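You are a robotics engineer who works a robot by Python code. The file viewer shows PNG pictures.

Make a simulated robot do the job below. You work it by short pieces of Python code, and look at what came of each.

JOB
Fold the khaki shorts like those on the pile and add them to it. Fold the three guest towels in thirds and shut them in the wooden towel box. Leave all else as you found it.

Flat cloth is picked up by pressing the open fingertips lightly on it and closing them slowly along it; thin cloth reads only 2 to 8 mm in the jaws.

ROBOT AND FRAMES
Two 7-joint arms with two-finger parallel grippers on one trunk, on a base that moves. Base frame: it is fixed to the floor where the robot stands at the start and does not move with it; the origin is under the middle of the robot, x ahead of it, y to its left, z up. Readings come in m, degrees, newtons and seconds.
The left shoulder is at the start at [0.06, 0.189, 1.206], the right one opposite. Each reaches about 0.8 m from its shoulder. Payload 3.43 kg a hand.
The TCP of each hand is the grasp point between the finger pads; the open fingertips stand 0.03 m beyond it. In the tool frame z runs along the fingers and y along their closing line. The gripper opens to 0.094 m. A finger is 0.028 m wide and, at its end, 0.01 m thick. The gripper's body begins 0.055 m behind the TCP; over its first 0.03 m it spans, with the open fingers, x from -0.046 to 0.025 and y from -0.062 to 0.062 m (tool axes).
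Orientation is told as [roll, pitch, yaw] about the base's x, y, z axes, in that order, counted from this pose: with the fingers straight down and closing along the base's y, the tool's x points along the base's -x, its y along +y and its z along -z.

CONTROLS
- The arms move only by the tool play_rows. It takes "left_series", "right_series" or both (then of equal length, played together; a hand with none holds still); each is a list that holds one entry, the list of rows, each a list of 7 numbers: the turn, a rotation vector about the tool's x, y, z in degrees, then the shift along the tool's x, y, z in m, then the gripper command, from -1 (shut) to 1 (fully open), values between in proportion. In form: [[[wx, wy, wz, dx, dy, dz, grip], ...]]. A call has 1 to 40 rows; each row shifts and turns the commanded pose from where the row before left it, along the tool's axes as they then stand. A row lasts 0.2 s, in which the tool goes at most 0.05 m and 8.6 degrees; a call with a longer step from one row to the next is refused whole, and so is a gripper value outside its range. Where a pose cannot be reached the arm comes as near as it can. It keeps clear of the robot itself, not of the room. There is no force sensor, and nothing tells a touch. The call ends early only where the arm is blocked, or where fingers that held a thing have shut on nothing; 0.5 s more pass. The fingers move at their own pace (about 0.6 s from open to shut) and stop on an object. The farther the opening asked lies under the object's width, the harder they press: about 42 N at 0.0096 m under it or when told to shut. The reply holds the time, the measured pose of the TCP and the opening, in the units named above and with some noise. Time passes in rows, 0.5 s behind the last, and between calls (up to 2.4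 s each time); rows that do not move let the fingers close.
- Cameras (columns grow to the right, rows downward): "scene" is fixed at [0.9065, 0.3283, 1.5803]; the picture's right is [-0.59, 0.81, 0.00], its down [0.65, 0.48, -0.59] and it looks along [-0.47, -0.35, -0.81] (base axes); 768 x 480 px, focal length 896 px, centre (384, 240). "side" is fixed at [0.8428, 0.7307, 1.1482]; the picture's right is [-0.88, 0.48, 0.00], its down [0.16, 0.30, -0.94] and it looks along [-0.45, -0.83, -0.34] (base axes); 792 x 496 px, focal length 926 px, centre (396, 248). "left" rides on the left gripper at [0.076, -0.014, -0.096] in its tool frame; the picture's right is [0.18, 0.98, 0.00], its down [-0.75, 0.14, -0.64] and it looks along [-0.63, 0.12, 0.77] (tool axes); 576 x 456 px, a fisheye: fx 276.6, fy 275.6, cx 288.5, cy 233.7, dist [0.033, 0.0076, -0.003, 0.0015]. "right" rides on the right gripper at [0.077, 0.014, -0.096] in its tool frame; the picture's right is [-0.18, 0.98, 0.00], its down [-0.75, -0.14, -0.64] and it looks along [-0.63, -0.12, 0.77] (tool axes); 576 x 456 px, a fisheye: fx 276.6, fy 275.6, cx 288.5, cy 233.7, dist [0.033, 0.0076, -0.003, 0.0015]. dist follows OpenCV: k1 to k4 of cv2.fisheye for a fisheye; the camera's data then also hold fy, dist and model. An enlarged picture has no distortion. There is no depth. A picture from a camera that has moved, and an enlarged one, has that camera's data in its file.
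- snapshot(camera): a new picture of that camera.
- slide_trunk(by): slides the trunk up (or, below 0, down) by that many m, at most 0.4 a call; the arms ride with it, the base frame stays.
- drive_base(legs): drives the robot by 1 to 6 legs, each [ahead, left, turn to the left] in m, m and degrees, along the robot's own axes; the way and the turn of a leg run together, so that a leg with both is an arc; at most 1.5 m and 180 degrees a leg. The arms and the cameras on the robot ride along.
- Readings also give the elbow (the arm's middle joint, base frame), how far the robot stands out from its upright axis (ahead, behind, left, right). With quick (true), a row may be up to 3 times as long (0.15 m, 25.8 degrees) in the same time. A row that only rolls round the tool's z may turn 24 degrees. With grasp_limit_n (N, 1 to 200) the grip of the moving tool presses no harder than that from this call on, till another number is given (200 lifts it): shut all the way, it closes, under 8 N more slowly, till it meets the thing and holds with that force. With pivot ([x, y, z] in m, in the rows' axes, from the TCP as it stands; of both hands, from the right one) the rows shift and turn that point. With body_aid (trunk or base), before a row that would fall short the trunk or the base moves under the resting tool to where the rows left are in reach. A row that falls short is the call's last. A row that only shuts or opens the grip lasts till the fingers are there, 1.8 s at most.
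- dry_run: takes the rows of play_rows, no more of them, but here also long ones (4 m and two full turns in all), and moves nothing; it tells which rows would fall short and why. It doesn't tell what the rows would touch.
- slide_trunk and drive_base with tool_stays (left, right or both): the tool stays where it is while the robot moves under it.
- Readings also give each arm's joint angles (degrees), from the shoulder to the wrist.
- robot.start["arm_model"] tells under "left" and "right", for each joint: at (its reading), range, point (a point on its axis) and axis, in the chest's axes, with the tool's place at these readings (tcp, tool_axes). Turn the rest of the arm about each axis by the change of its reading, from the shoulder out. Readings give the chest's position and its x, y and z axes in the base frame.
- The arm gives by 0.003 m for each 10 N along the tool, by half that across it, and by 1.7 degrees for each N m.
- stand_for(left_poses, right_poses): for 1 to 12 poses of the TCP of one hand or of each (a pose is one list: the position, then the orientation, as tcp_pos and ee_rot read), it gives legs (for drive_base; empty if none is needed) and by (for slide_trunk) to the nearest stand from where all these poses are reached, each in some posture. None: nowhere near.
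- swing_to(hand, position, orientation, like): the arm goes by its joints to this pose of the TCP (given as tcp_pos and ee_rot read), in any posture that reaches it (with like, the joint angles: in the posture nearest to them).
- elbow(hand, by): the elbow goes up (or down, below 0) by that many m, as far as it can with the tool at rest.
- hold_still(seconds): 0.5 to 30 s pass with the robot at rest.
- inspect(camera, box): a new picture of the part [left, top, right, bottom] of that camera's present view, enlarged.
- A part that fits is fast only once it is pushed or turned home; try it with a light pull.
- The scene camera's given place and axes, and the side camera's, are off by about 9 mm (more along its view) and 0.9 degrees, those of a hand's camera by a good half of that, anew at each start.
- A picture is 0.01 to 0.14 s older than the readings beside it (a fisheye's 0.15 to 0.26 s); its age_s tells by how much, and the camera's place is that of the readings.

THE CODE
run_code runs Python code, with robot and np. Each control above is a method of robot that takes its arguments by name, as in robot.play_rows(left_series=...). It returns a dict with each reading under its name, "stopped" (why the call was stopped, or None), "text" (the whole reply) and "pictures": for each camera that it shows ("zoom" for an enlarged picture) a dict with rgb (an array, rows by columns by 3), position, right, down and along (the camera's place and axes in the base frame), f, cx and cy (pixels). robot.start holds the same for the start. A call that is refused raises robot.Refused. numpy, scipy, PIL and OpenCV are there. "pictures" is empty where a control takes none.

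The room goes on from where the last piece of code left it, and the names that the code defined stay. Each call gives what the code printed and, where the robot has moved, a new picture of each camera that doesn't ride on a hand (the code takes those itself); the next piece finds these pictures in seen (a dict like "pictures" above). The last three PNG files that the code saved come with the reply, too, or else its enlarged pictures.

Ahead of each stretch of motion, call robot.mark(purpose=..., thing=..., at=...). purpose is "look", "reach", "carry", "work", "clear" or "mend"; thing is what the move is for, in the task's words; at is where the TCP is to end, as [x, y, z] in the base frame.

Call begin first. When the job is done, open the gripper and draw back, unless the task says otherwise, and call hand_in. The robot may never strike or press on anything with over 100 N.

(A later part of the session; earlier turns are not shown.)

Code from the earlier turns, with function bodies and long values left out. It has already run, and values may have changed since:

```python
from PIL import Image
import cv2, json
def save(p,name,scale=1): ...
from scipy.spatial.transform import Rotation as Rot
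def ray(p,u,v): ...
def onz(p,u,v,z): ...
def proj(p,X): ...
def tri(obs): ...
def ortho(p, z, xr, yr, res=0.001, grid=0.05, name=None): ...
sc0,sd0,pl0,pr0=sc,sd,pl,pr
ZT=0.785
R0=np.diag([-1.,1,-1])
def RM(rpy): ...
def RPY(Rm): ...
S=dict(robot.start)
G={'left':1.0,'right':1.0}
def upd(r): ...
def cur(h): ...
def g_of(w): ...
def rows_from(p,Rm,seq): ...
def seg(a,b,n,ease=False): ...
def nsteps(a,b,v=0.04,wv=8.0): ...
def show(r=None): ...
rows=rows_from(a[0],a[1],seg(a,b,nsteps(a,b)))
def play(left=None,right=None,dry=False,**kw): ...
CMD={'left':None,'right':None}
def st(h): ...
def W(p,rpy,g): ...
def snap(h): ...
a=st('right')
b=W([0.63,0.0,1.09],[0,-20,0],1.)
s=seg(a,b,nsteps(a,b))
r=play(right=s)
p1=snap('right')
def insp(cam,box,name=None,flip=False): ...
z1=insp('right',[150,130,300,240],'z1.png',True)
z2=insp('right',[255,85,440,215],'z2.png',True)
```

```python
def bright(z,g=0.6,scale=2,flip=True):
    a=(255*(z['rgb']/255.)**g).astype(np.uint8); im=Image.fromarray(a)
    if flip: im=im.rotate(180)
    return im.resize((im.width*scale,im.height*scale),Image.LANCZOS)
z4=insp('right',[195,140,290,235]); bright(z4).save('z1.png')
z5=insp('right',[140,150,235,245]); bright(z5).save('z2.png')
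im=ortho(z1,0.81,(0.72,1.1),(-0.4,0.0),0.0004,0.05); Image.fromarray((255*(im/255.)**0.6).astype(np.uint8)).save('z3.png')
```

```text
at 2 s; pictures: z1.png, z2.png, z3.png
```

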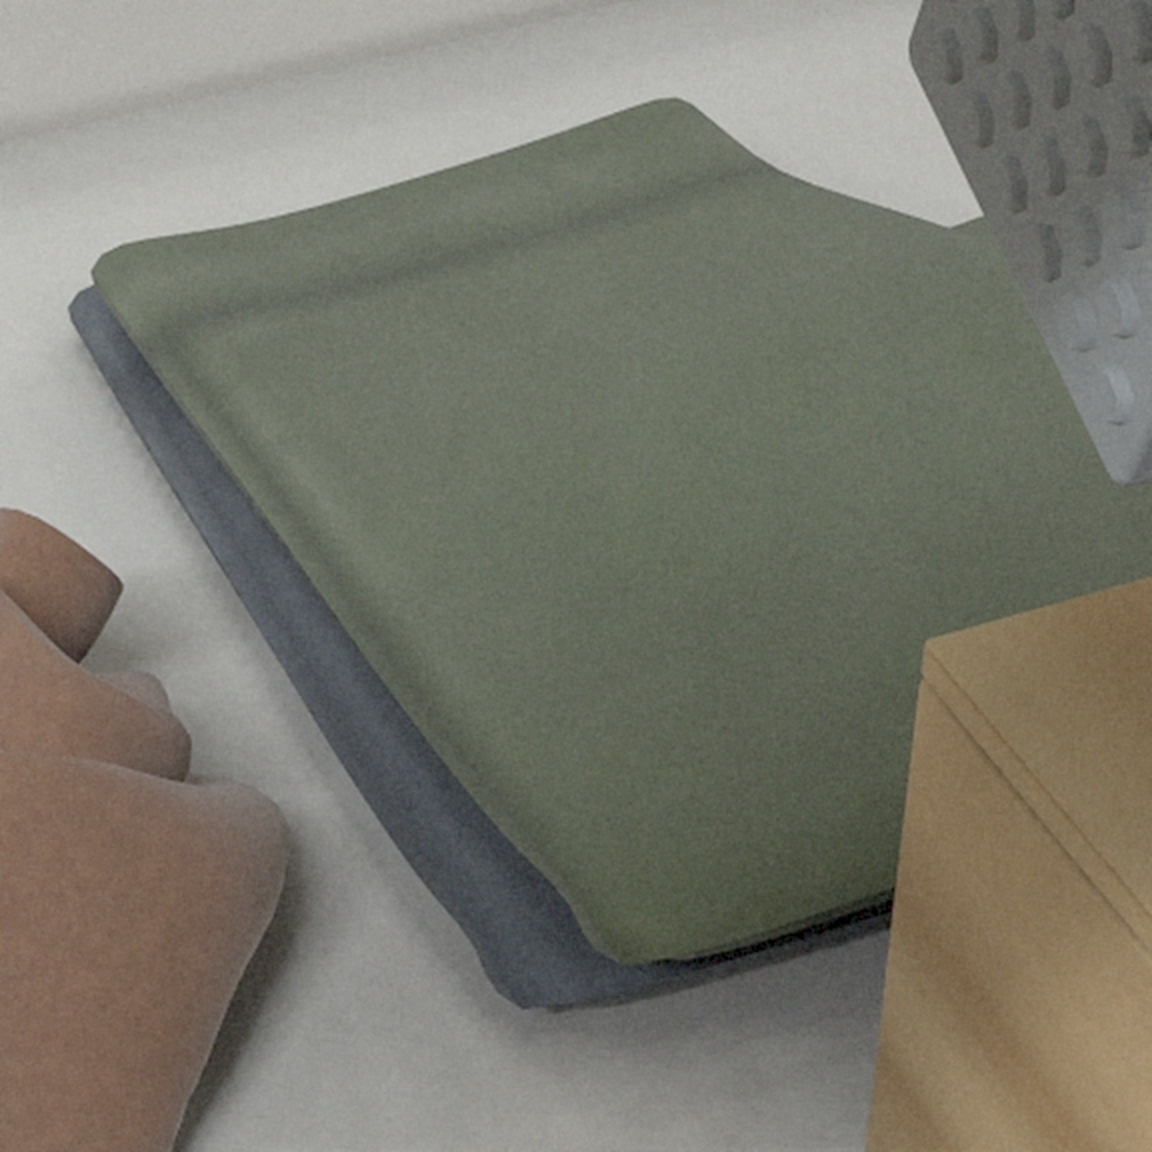

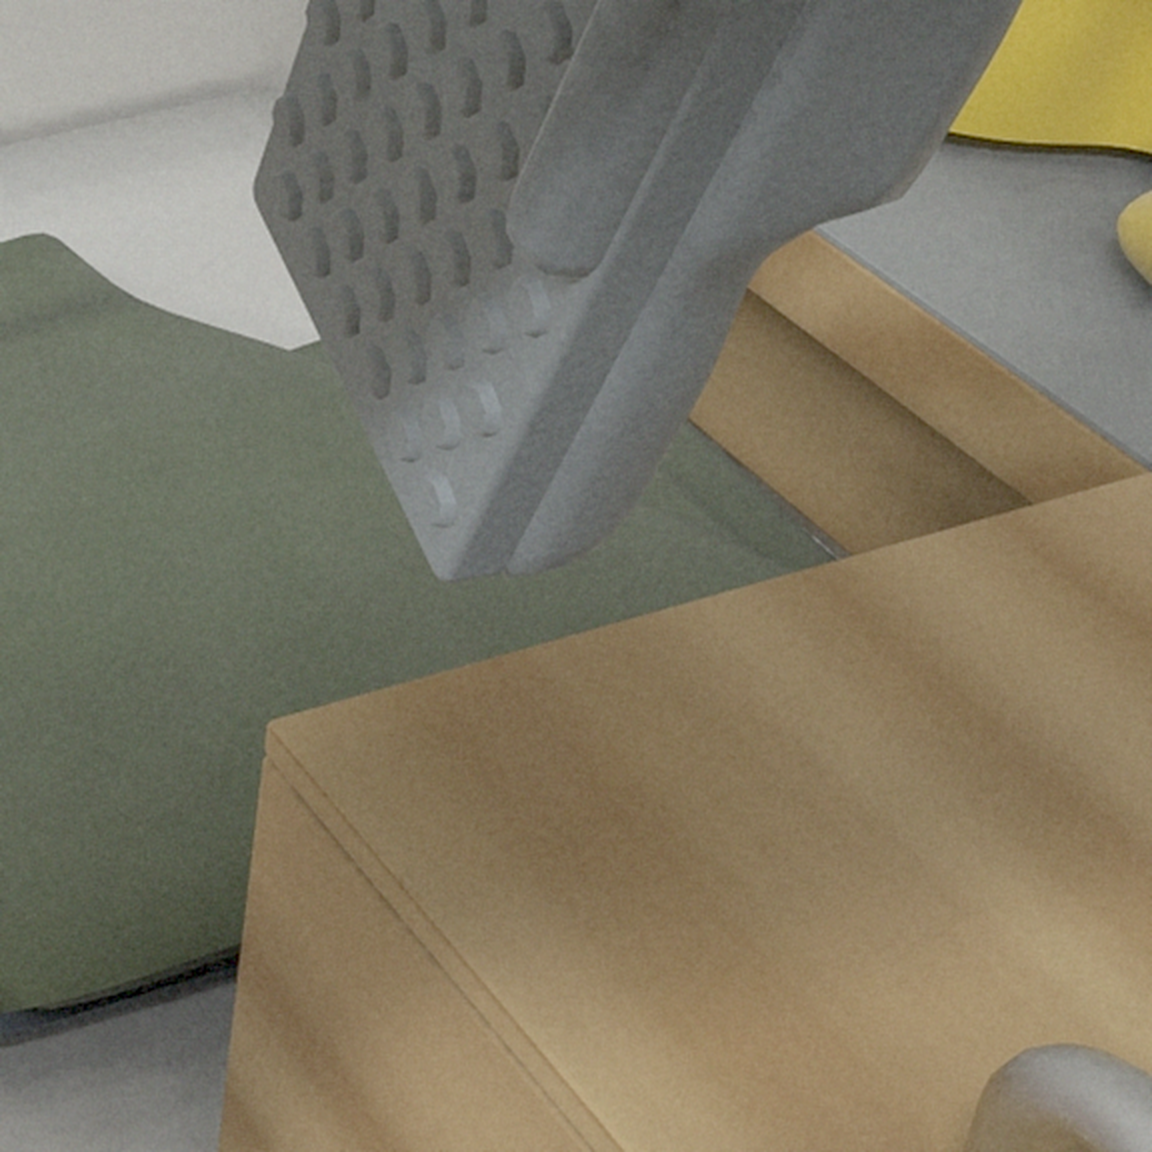

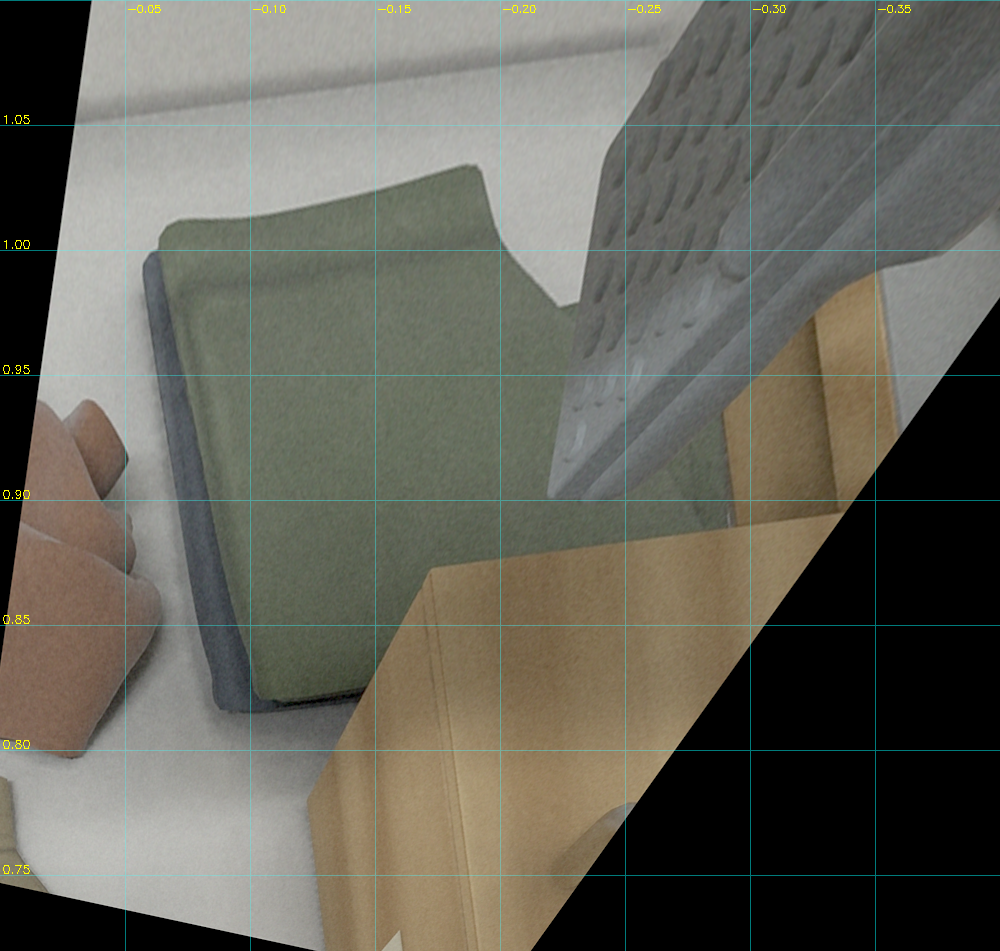

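```python
z=insp('right',[25,195,165,300]); bright(z,0.8).save('z1.png')
z=insp('left',[400,170,520,290]); bright(z,0.8).save('z2.png')
z=insp('right',[500,30,576,180]); bright(z,0.8).save('z3.png')
```

```text
at 2 s; pictures: z1.png, z2.png, z3.png
```

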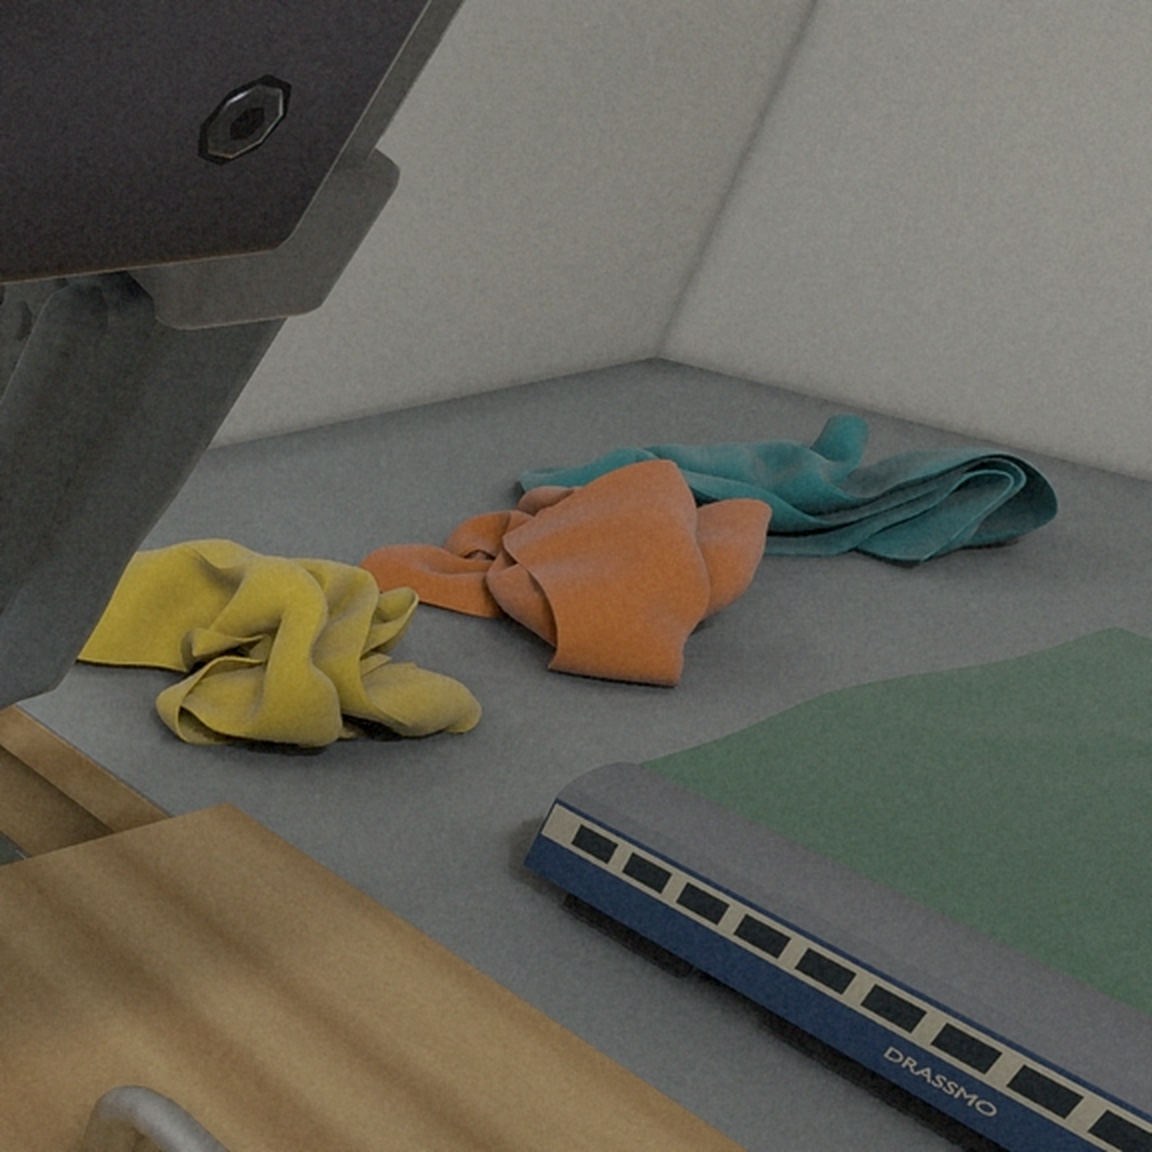

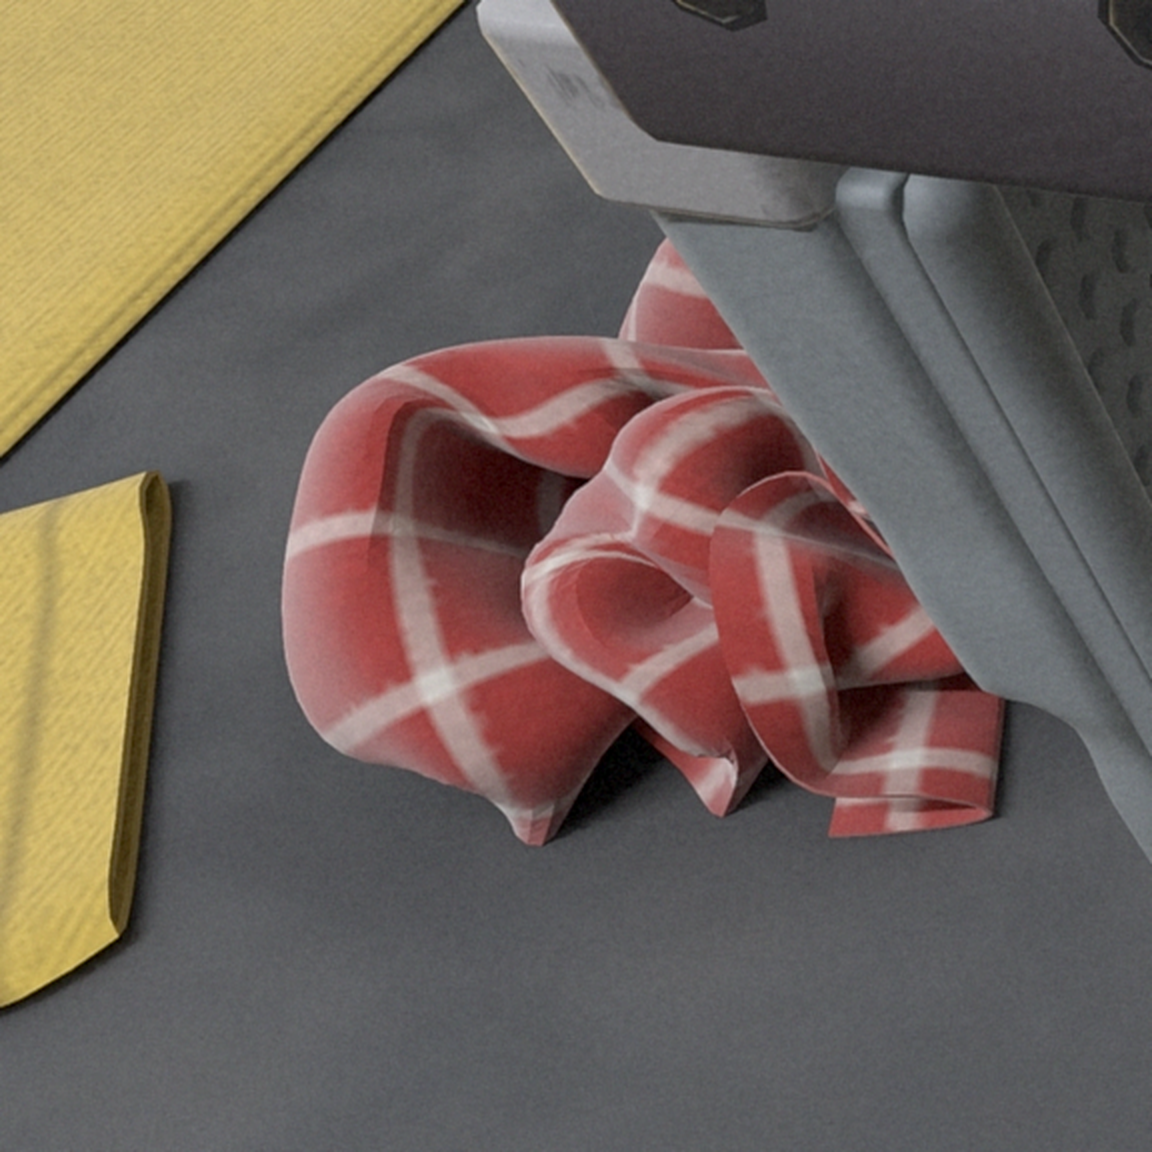

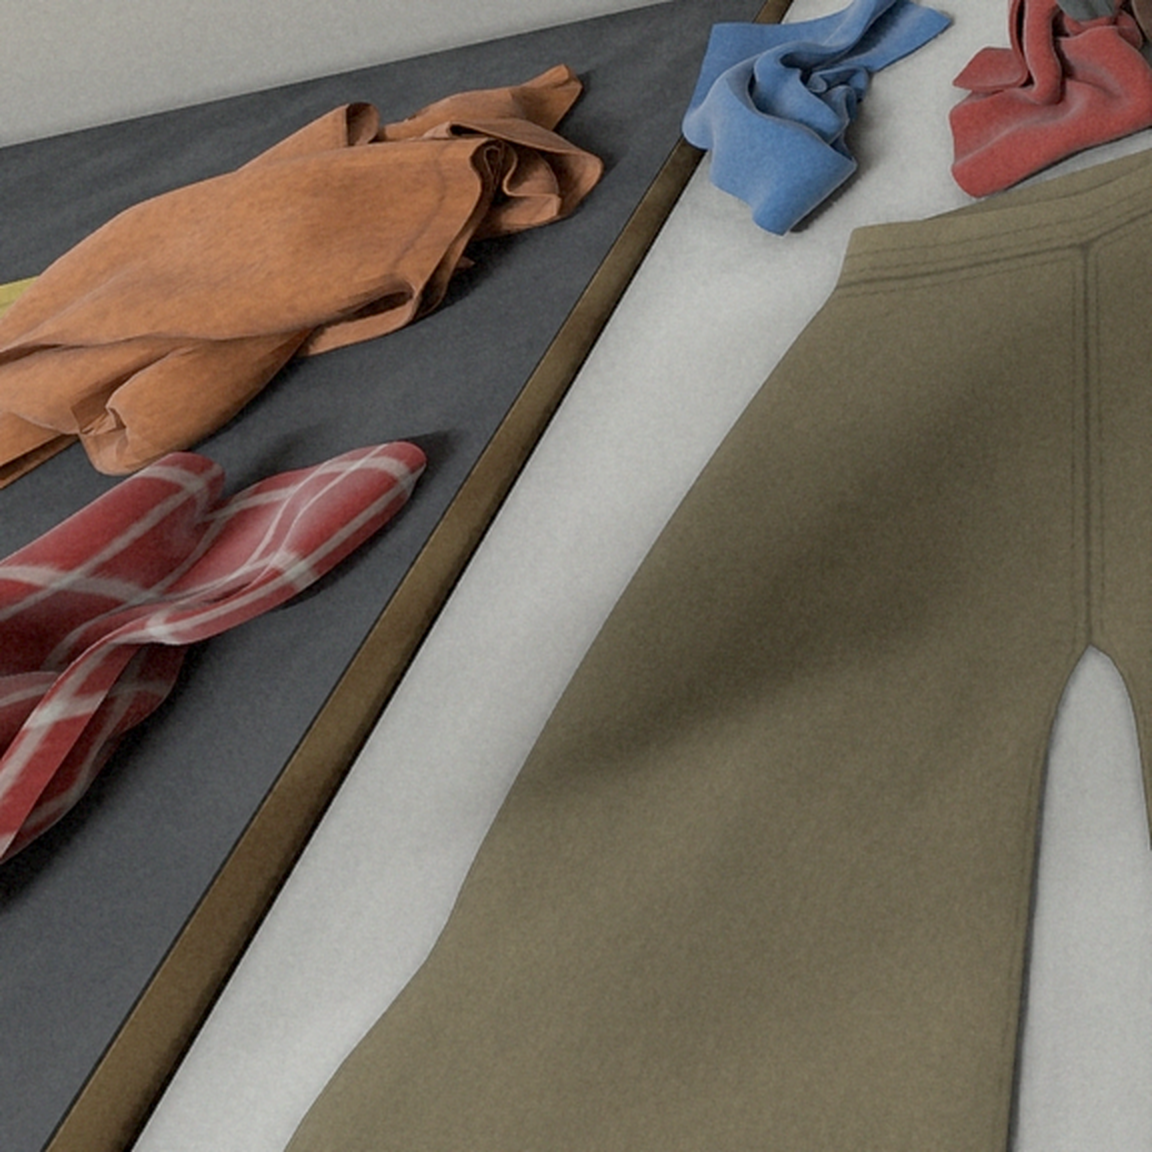

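```python
def tips(h,pose=None,op=None):
    p,Rm=pose or cur(h); o=(op if op is not None else S[h+'_opening'])/2
    out={}
    for sy in(-1,1):
        for sx in(-1,1):
            for k,t in(('i',0),('o',0.01)):
                out[(sy,sx,k)]=p+Rm@np.array([sx*0.014,sy*(o+t),0.03])
    return out
def overlay(z,pts,scale=1,col=(0,255,0)):
    im=np.array(Image.fromarray(z['rgb']).resize((z['rgb'].shape[1]*scale,z['rgb'].shape[0]*scale),Image.LANCZOS))
    for X in pts:
        u,v=(proj(z,X)+0.5)*scale-0.5
        if abs(u)<5000 and abs(v)<5000: cv2.circle(im,(int(round(u)),int(round(v))),2,col,-1)
    return im
allt=list(tips('left').values())+list(tips('right').values())
za=insp('scene',[160,120,352,260]); zb=insp('scene',[555,300,747,440]); zc=insp('side',[450,220,642,360])
for n,z in zip('abc',(za,zb,zc)):
    print(z['rgb'].shape,z['f'],z['cx'],z['cy']); Image.fromarray(overlay(z,allt)).save('z%s.png'%n)
```

```text
(480, 768, 3) 3070.9 822.9 411.4
(480, 768, 3) 3070.9 -531.4 -205.7
(496, 792, 3) 3279.1 -135.4 99.2
at 2 s; pictures: za.png, zb.png, zc.png
```

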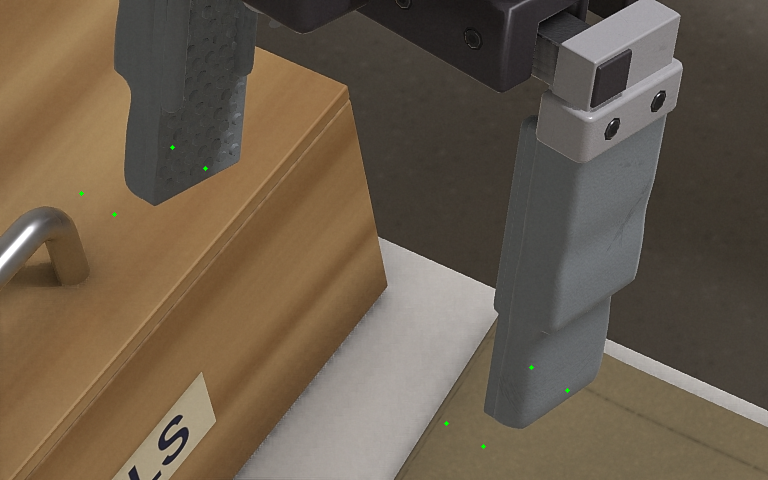

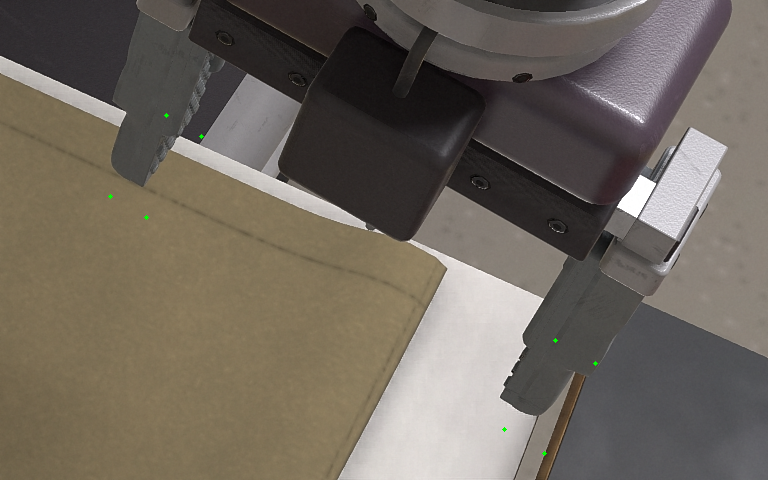

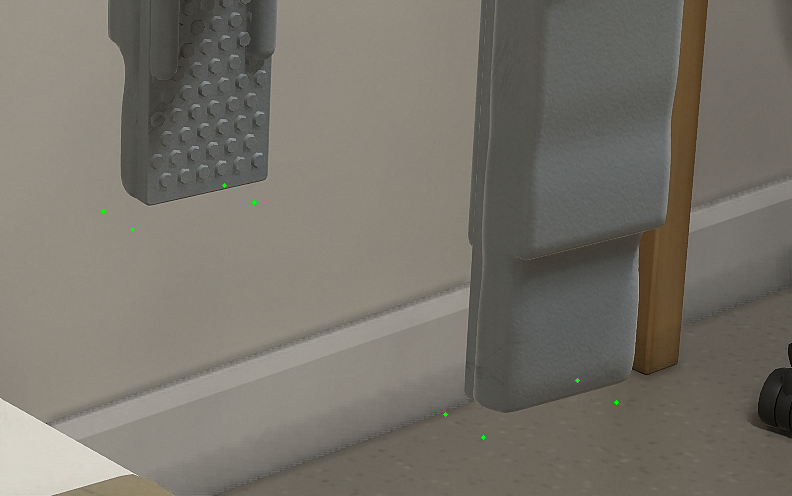

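```python
from scipy.optimize import least_squares
CAL={c:np.zeros(6) for c in('scene','side','left','right')}
# correction is expressed in the camera's own axes (right,down,along): shift, rotvec
def fix(p,cam,c=None):
    c=CAL[cam] if c is None else c
    A=np.stack([p['right'],p['down'],p['along']],1)
    u,_,vt=np.linalg.svd(A); A=u@vt
    B=A@Rot.from_rotvec(c[3:]).as_matrix()
    q=dict(p); q['position']=np.array(p['position'])+A@c[:3]; q['right'],q['down'],q['along']=B.T
    return q
poseL0=(np.array(robot.start['left_tcp_pos']),RM(robot.start['left_ee_rot']))
poseR0=(np.array(robot.start['right_tcp_pos']),RM(robot.start['right_ee_rot']))
poseL1=cur('left'); poseR1=cur('right')
POSES={'L0':poseL0,'R0':poseR0,'R1':poseR1}
H=lambda u,v:((u+.5)/2-.5,(v+.5)/2-.5)
# tip observations: (cam,pic,posekey of hand carrying the cam or None, posekey, local point, uv)
def tp(sy,sx,o=0.047): return np.array([sx*0.014,sy*o,0.03])
TO=[('scene',za,None,'R1',tp(-1,-1),(155,205)),('scene',za,None,'R1',tp(-1,1),(240,160)),('scene',za,None,'R1',tp(1,-1),(484,412)),
('scene',zb,None,'L0',tp(-1,-1),(144,186)),('scene',zb,None,'L0',tp(1,-1),(500,398)),
('side',zc,None,'L0',tp(-1,-1),(148,205)),('side',zc,None,'L0',tp(-1,1),(268,180)),('side',zc,None,'L0',tp(1,-1),(466,398)),
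('scene',sc0,None,'R0',tp(-1,-1),H(741,126)),('scene',sc0,None,'R0',tp(1,-1),H(892,203)),
('side',sd0,None,'R0',tp(-1,-1),H(851,247)),('side',sd0,None,'R0',tp(-1,1),H(899,242)),
('right',p1,'R1','R1',tp(-1,1),H(388,389)),('right',p1,'R1','R1',tp(-1,-1),H(421,460)),('right',p1,'R1','R1',tp(1,1),H(739,328)),('right',p1,'R1','R1',tp(1,-1),H(739,413)),
('left',pl0,'L0','L0',tp(-1,1),H(399,294)),('left',pl0,'L0','L0',tp(-1,-1),H(399,381)),('left',pl0,'L0','L0',tp(1,1),H(763,354)),('left',pl0,'L0','L0',tp(1,-1),H(729,430)),
]
FO={
'lidNL':[('scene',sc0,None,H(491,290)),('side',sd0,None,H(577,351))],
'lidNR':[('scene',sc0,None,H(237,181)),('side',sd0,None,H(437,289))],
'lidFL':[('scene',sc0,None,H(111,737)),('right',z1,'R1',(575-315,575-291))],
'botFL':[('scene',sc0,None,H(170,833)),('side',sd0,None,H(20,665)),('right',z1,'R1',(575-297,575-452)),('left',pl0,'L0',H(68,513))],
'botNL':[('scene',sc0,None,H(513,407)),('side',sd0,None,H(586,523)),('right',pr0,'R0',H(443,480))],
'lab1':[('scene',sc0,None,H(406,458)),('side',sd0,None,H(430,457)),('right',p1,'R1',H(263,90))],
'lab2':[('scene',sc0,None,H(414,486)),('side',sd0,None,H(433,503)),('right',p1,'R1',H(276,75))],
'lab3':[('scene',sc0,None,H(273,657)),('side',sd0,None,H(203,556)),('right',p1,'R1',H(372,217))],
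'lab4':[('scene',sc0,None,H(262,631)),('side',sd0,None,H(199,505)),('right',p1,'R1',H(365,232))],
'crotch':[('scene',sc0,None,H(821,776)),('side',sd0,None,H(647,773)),('left',pl0,'L0',H(237,318))],
'junc':[('side',sd0,None,H(296,888)),('right',p1,'R1',H(746,156)),('right',z2,'R1',(575-229,575-492))],
'Rin':[('scene',sc0,None,H(888,559)),('side',sd0,None,H(859,664)),('left',pl0,'L0',H(150,98))],
'Lin':[('scene',sc0,None,H(981,601)),('side',sd0,None,H(941,708)),('left',pl0,'L0',H(238,76)),('right',pr0,'R0',H(868,361))],
'Lout':[('scene',sc0,None,H(1337,757)),('side',sd0,None,H(1289,898)),('left',pl0,'L0',H(662,59)),('right',pr0,'R0',H(1101,311))],
'Rout':[('scene',sc0,None,H(584,418)),('side',sd0,None,H(641,532)),('right',pr0,'R0',H(497,458))],
}
def BA(verbose=True):
    cams=list(CAL); pk=list(POSES); fk=list(FO)
    X0=[tri([(p,*uv) for c,p,k,uv in FO[f]])[0] for f in fk]
    x0=np.concatenate([np.zeros(24+3*len(pk)),np.ravel(X0)])
    def unpack(x):
        return {c:x[6*i:6*i+6] for i,c in enumerate(cams)},{k:x[24+3*i:27+3*i] for i,k in enumerate(pk)},{f:x[24+3*len(pk)+3*i:][:3] for i,f in enumerate(fk)}
    def res(x,pr_=False):
        C,D,F=unpack(x); r=[]
        for c in cams:
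            s=(0.009,0.016) if c in('scene','side') else (0.004,0.008)
            r+=list(C[c][:3]/s[0])+list(C[c][3:]/s[1])
        for k in pk: r+=list(D[k]/0.002)
        def e(c,p,k,X,uv,nm):
            q=fix(p,c,C[c])
            if k: q['position']=q['position']+D[k]
            sig=0.0012*p['f'] if c in('scene','side') else 0.003*p['f']
            d=(proj(q,X)-np.array(uv))/sig
            if pr_ and np.abs(d).max()>1.5: print(nm,c,d.round(1))
            return list(d)
        for c,p,k,k2,l,uv in TO: r+=e(c,p,k,POSES[k2][0]+POSES[k2][1]@l+D[k2],uv,k2)
        for f in fk:
            for c,p,k,uv in FO[f]: r+=e(c,p,k,F[f],uv,f)
        return np.array(r)
    o=least_squares(res,x0,loss='soft_l1',x_scale=0.01); res(o.x,verbose)
    C,D,F=unpack(o.x)
    for c in cams: CAL[c]=C[c].copy()
    if verbose:
        for c in cams: print(c,(C[c][:3]*1000).round(1),np.degrees(C[c][3:]).round(2))
        for k in pk: print(k,(D[k]*1000).round(1))
        for f in fk: print(f,F[f].round(4))
    return F
F=BA()
```

```text
R1 right [1.2 2.4]
R1 right [-1.8 -0.8]
L0 left [ 1.2 -2.2]
L0 left [0.4 2.2]
L0 left [-0.6  3.2]
Lin side [-1.8  0.6]
scene [ 0.7 -3.2 -3. ] [-0.53 -0.41  0.25]
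side [-1.  -6.5  8.7] [-0.76 -0.45  0.53]
left [0.7 6.5 4.5] [ 0.13 -0.35 -0.19]
right [ 2.8 -3.6 -2.3] [0.09 0.1  0.29]
L0 [ 1.5 -5.1  0.4]
R0 [0.7 0.8 0.7]
R1 [-3.   2.  -1.9]
lidNL [ 0.4925 -0.1612  0.8832]
lidNR [ 0.5146 -0.3261  0.8839]
lidFL [ 0.786  -0.123   0.8838]
botFL [ 0.7873 -0.1237  0.7862]
botNL [ 0.4929 -0.1618  0.7852]
lab1 [ 0.5819 -0.147   0.8446]
lab2 [ 0.5816 -0.1481  0.8191]
lab3 [ 0.6991 -0.1338  0.8194]
lab4 [ 0.6977 -0.1333  0.8441]
crotch [0.5788 0.1121 0.7864]
junc [0.7257 0.1304 0.7893]
Rin [0.4558 0.0694 0.7879]
Lin [0.4479 0.1221 0.7868]
Lout [0.4239 0.3119 0.7912]
Rout [ 0.4784 -0.1195  0.7909]
at 2 s; pictures: none, as the robot has not moved
```

```python
zl=insp('left',[170,100,410,250]); zr=insp('right',[170,100,410,250])
Image.fromarray(overlay(dict(fix(zl,'left'),rgb=(255*(zl['rgb']/255)**0.6).astype(np.uint8)),tips('left').values(),2)).save('za.png')
Image.fromarray(overlay(dict(fix(zr,'right'),rgb=(255*(zr['rgb']/255)**0.6).astype(np.uint8)),tips('right').values(),2)).save('zb.png')
```

```text
at 2 s; pictures: za.png, zb.png
```

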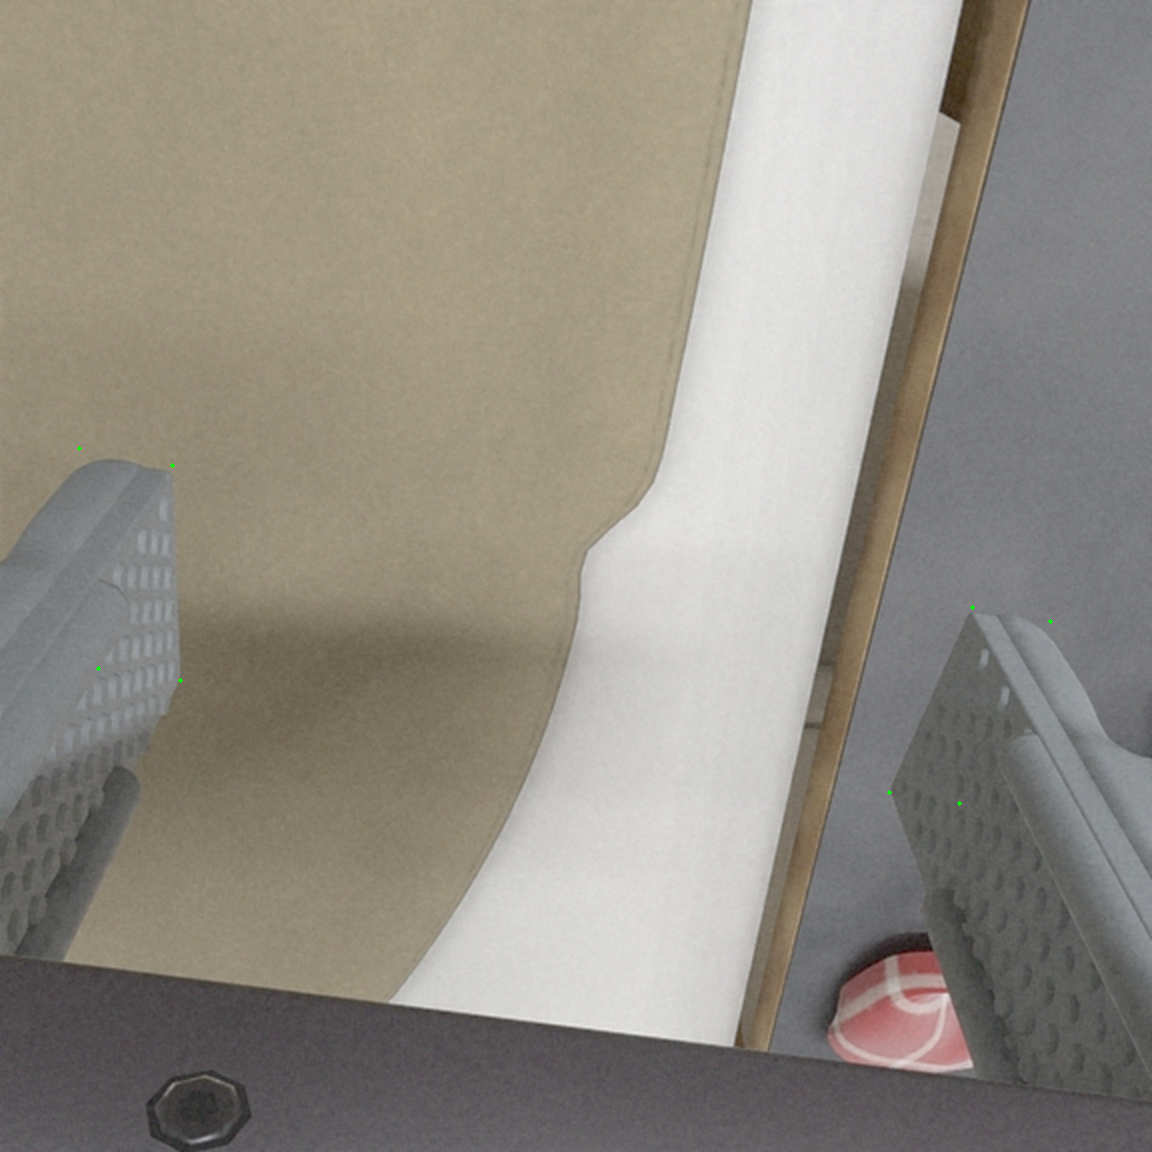

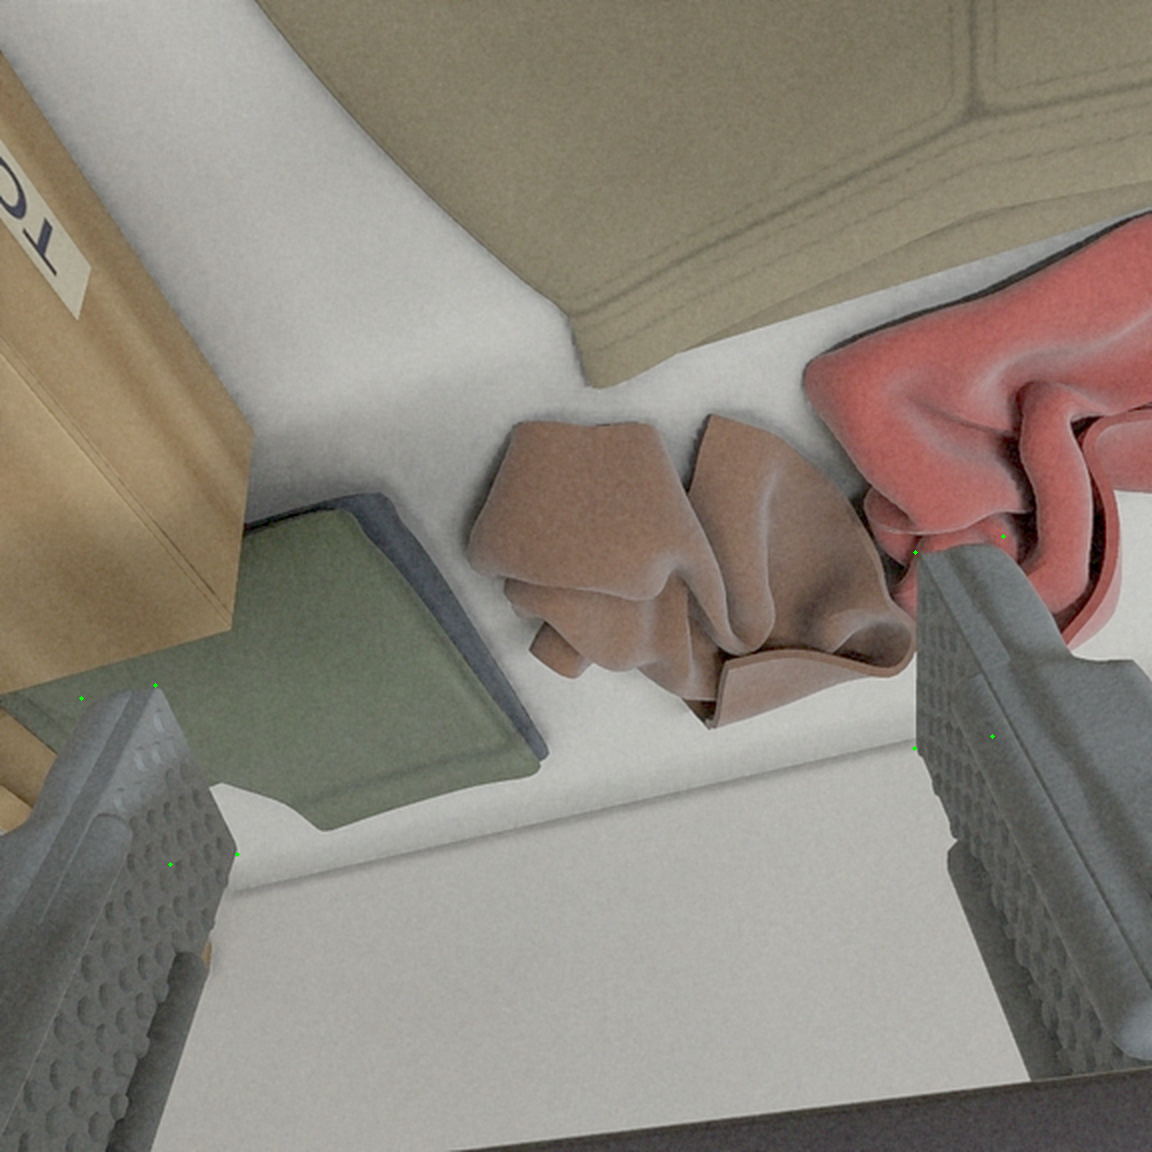

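```python
TH=7.3
RT=Rot.from_euler('z',TH,degrees=True).as_matrix()
def B(u,v,z): return RT@np.array([u,v,z],float)
def T(X): return RT.T@np.asarray(X,float)
def tcam(p,cam):
    q=fix(p,cam)
    for k in('position','right','down','along'): q[k]=RT.T@q[k]
    return q
def gam(im,g=0.7): return (255*(im/255.)**g).astype(np.uint8)
def top(p,cam,z,ur,vr,res=0.001,grid=0.05,name=None,g=0.8):
    q=tcam(p,cam); q['rgb']=gam(q['rgb'],g)
    return ortho(q,z,ur,vr,res,grid,name)
a=top(sc0,'scene',0.788,(0.4,0.85),(-0.3,0.35),0.0008)
b=top(sd0,'side',0.788,(0.4,0.85),(-0.3,0.35),0.0008)
c=top(pl0,'left',0.788,(0.4,0.85),(-0.3,0.35),0.0008)
d=top(p1,'right',0.788,(0.4,0.85),(-0.3,0.35),0.0008)
Image.fromarray(np.vstack([np.hstack([a,b]),np.hstack([c,d])])).save('o.png')
top(p1,'right',0.80,(0.7,1.12),(-0.5,0.45),0.0007,name='o2.png');
for f in F: print(f,T(F[f]).round(4))
```

```text
lidNL [ 0.468  -0.2224  0.8832]
lidNR [ 0.469  -0.3889  0.8839]
lidFL [ 0.764  -0.2218  0.8838]
botFL [ 0.7652 -0.2227  0.7862]
botNL [ 0.4683 -0.2231  0.7852]
lab1 [ 0.5585 -0.2198  0.8446]
lab2 [ 0.558  -0.2208  0.8191]
lab3 [ 0.6764 -0.2216  0.8194]
lab4 [ 0.6751 -0.2209  0.8441]
crotch [0.5884 0.0376 0.7864]
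junc [0.7363 0.0371 0.7893]
Rin [0.4609 0.0109 0.7879]
Lin [0.4597 0.0642 0.7868]
Lout [0.46   0.2555 0.7912]
Rout [ 0.4593 -0.1793  0.7909]
at 2 s; pictures: o.png, o2.png
```

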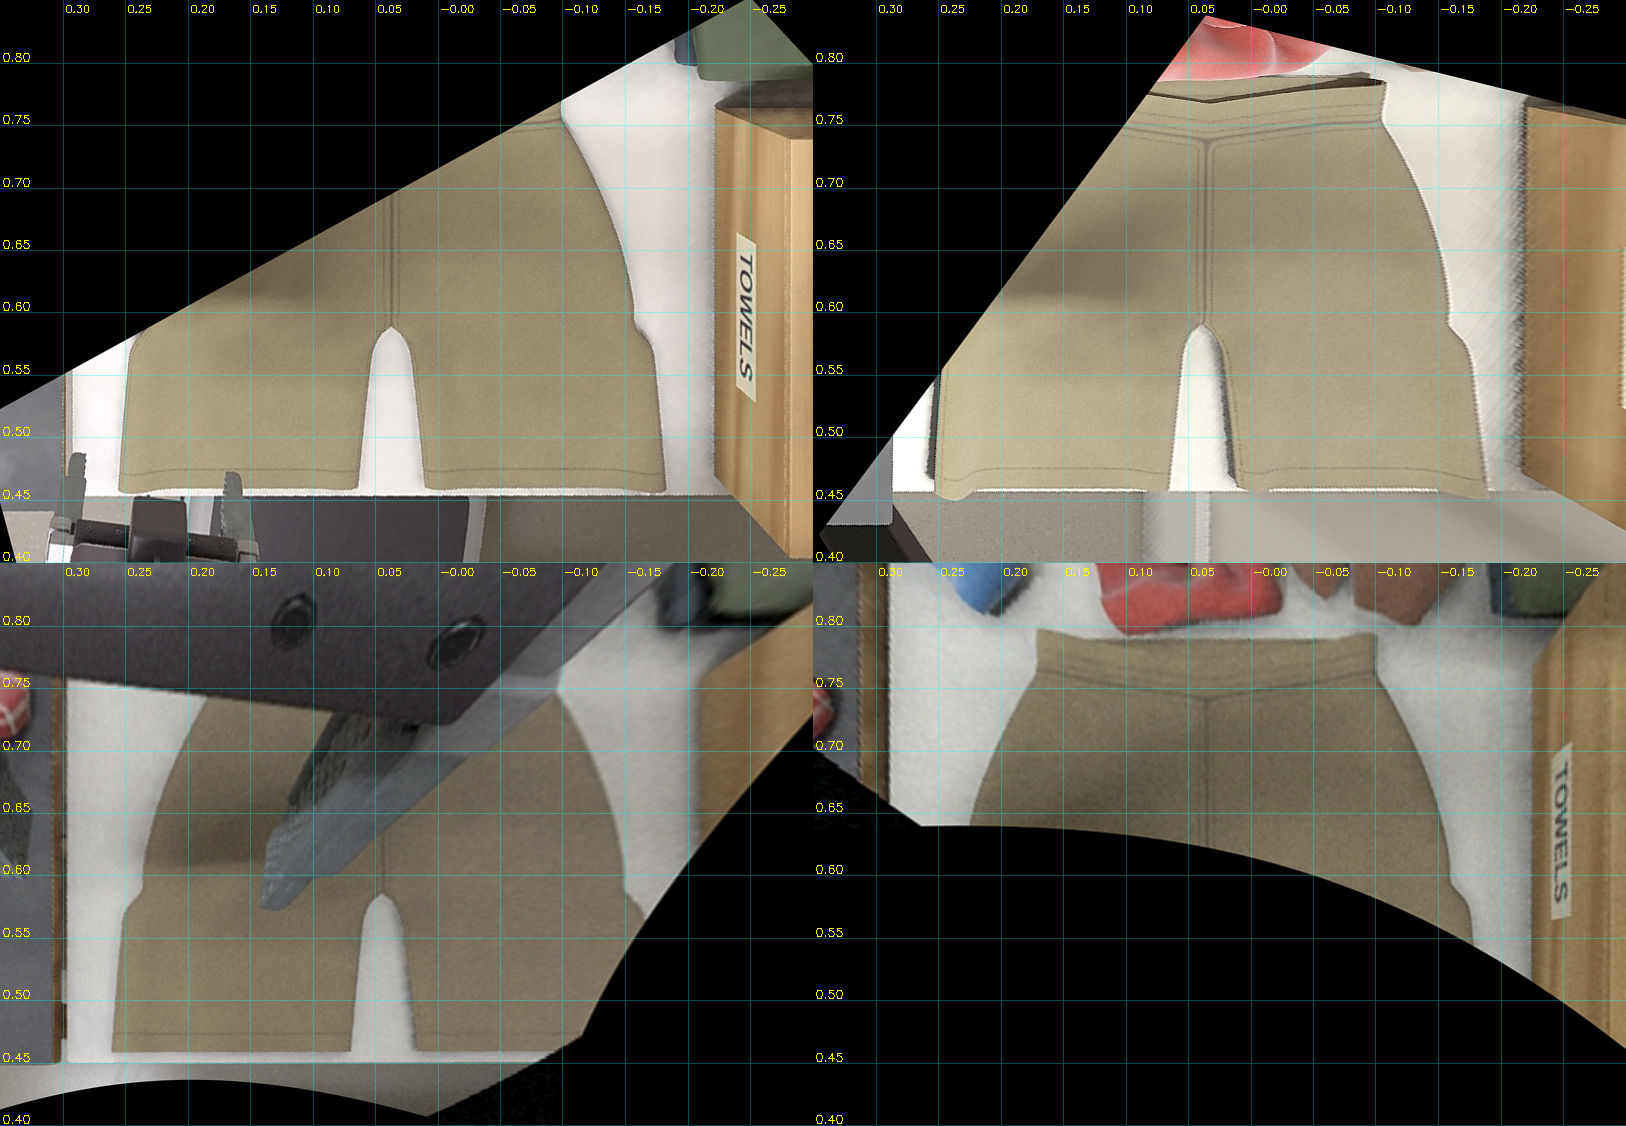

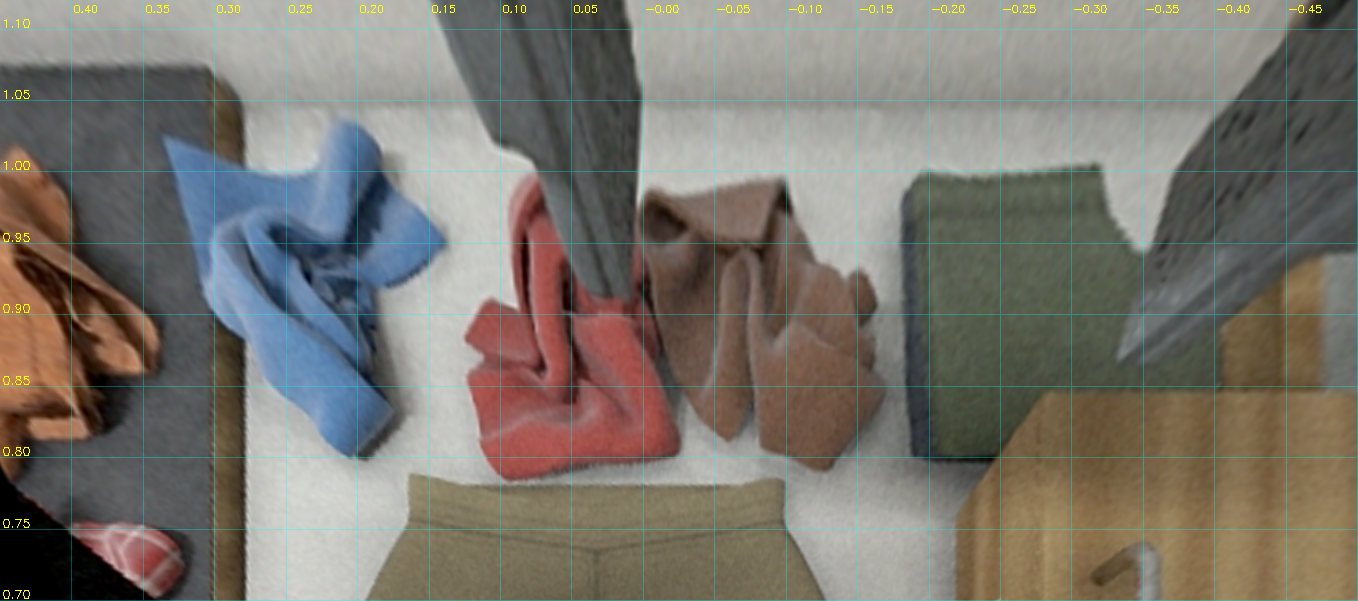

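```python
top(pr0,'right',0.0,(0.0,1.1),(-0.8,0.7),0.0015,0.1,'o.png',0.6);
q=tcam(pr0,'right'); s_=tcam(sc0,'scene')
for nm,uv in(('legR',(461,236)),('legR2',(419,250)),('legL',(768,146)),('legL2',(812,135))):
    print(nm,onz(q,*H(*uv),0).round(3))
for z in(0.1,0.2,0.3):
    print(z,[onz(q,*H(*uv),z).round(3) for uv in((430,5),(500,63),(650,44),(712,5))],[onz(s_,*H(*uv),z).round(3) for uv in((1035,305),(970,335),(815,515))])
print(tri([(s_,*H(1008,378)),(s_,*H(1008,378))]) if 0 else '')
a=top(sc0,'scene',0.2,(-0.4,0.5),(-0.5,0.5),0.0015,0.1,'o2.png',0.6);
AM=robot.start['arm_model']
def fk(h,qd):
    m=AM[h]; Rm=np.eye(3); t=np.zeros(3); pts=[]
    for i in range(7):
        p=np.array(m['point'][i]); pts.append(Rm@p+t)
        Ri=Rot.from_rotvec(np.array(m['axis'][i])*np.radians(qd[i]-m['at'][i])).as_matrix()
        t=t+Rm@(p-Ri@p); Rm=Rm@Ri
    return Rm@np.array(m['tcp'])+t,Rm@np.array(m['tool_axes']).T,np.array(pts)
p,Rm,pts=fk('right',S['right_joint angles']); print(p+S['chest position'],RPY(Rm),S['right_tcp_pos'])
for nm,L_,R_ in(('pile',None,[[*B(0.83,-0.3,0.85),0,0,7.3]]),('pilefar',None,[[*B(0.97,-0.28,0.85),0,-20,7.3]]),('waist',[[*B(0.77,0.16,0.815),0,0,7.3]],None)):
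    kw={}
    if L_: kw['left_poses']=L_
    if R_: kw['right_poses']=R_
    print(nm,robot.stand_for(**kw)['text'])
```

```text
legR [ 0.481 -0.364  0.   ]
legR2 [ 0.476 -0.455  0.   ]
legL [0.479 0.248 0.   ]
legL2 [0.474 0.339 0.   ]
0.1 [array([ 0.071, -0.234,  0.1  ]), array([ 0.204, -0.165,  0.1  ]), array([0.247, 0.068, 0.1  ]), array([0.207, 0.181, 0.1  ])] [array([-0.325, -0.171,  0.1  ]), array([-0.253, -0.215,  0.1  ]), array([ 0.035, -0.251,  0.1  ])]
0.2 [array([ 0.091, -0.216,  0.2  ]), array([ 0.21 , -0.154,  0.2  ]), array([0.249, 0.054, 0.2  ]), array([0.213, 0.155, 0.2  ])] [array([-0.24 , -0.145,  0.2  ]), array([-0.172, -0.186,  0.2  ]), array([ 0.096, -0.22 ,  0.2  ])]
0.3 [array([ 0.111, -0.198,  0.3  ]), array([ 0.216, -0.144,  0.3  ]), array([0.25, 0.04, 0.3 ]), array([0.219, 0.13 , 0.3  ])] [array([-0.155, -0.119,  0.3  ]), array([-0.092, -0.158,  0.3  ]), array([ 0.157, -0.189,  0.3  ])]

[ 6.28286628e-01 -8.59120468e-04  1.09289286e+00] [ -0.13858542 -19.81815399   0.22494397] [0.6304, -0.0003, 1.0902]
pile legs: [[0.375, 0.0, 0.0]]
by: 0.0
pilefar legs: [[0.45, 0.0, 0.0]]
by: 0.0
waist legs: [[0.225, 0.0, 0.0]]
by: -0.1
at 2 s; pictures: scene, side, o.png, o2.png
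```

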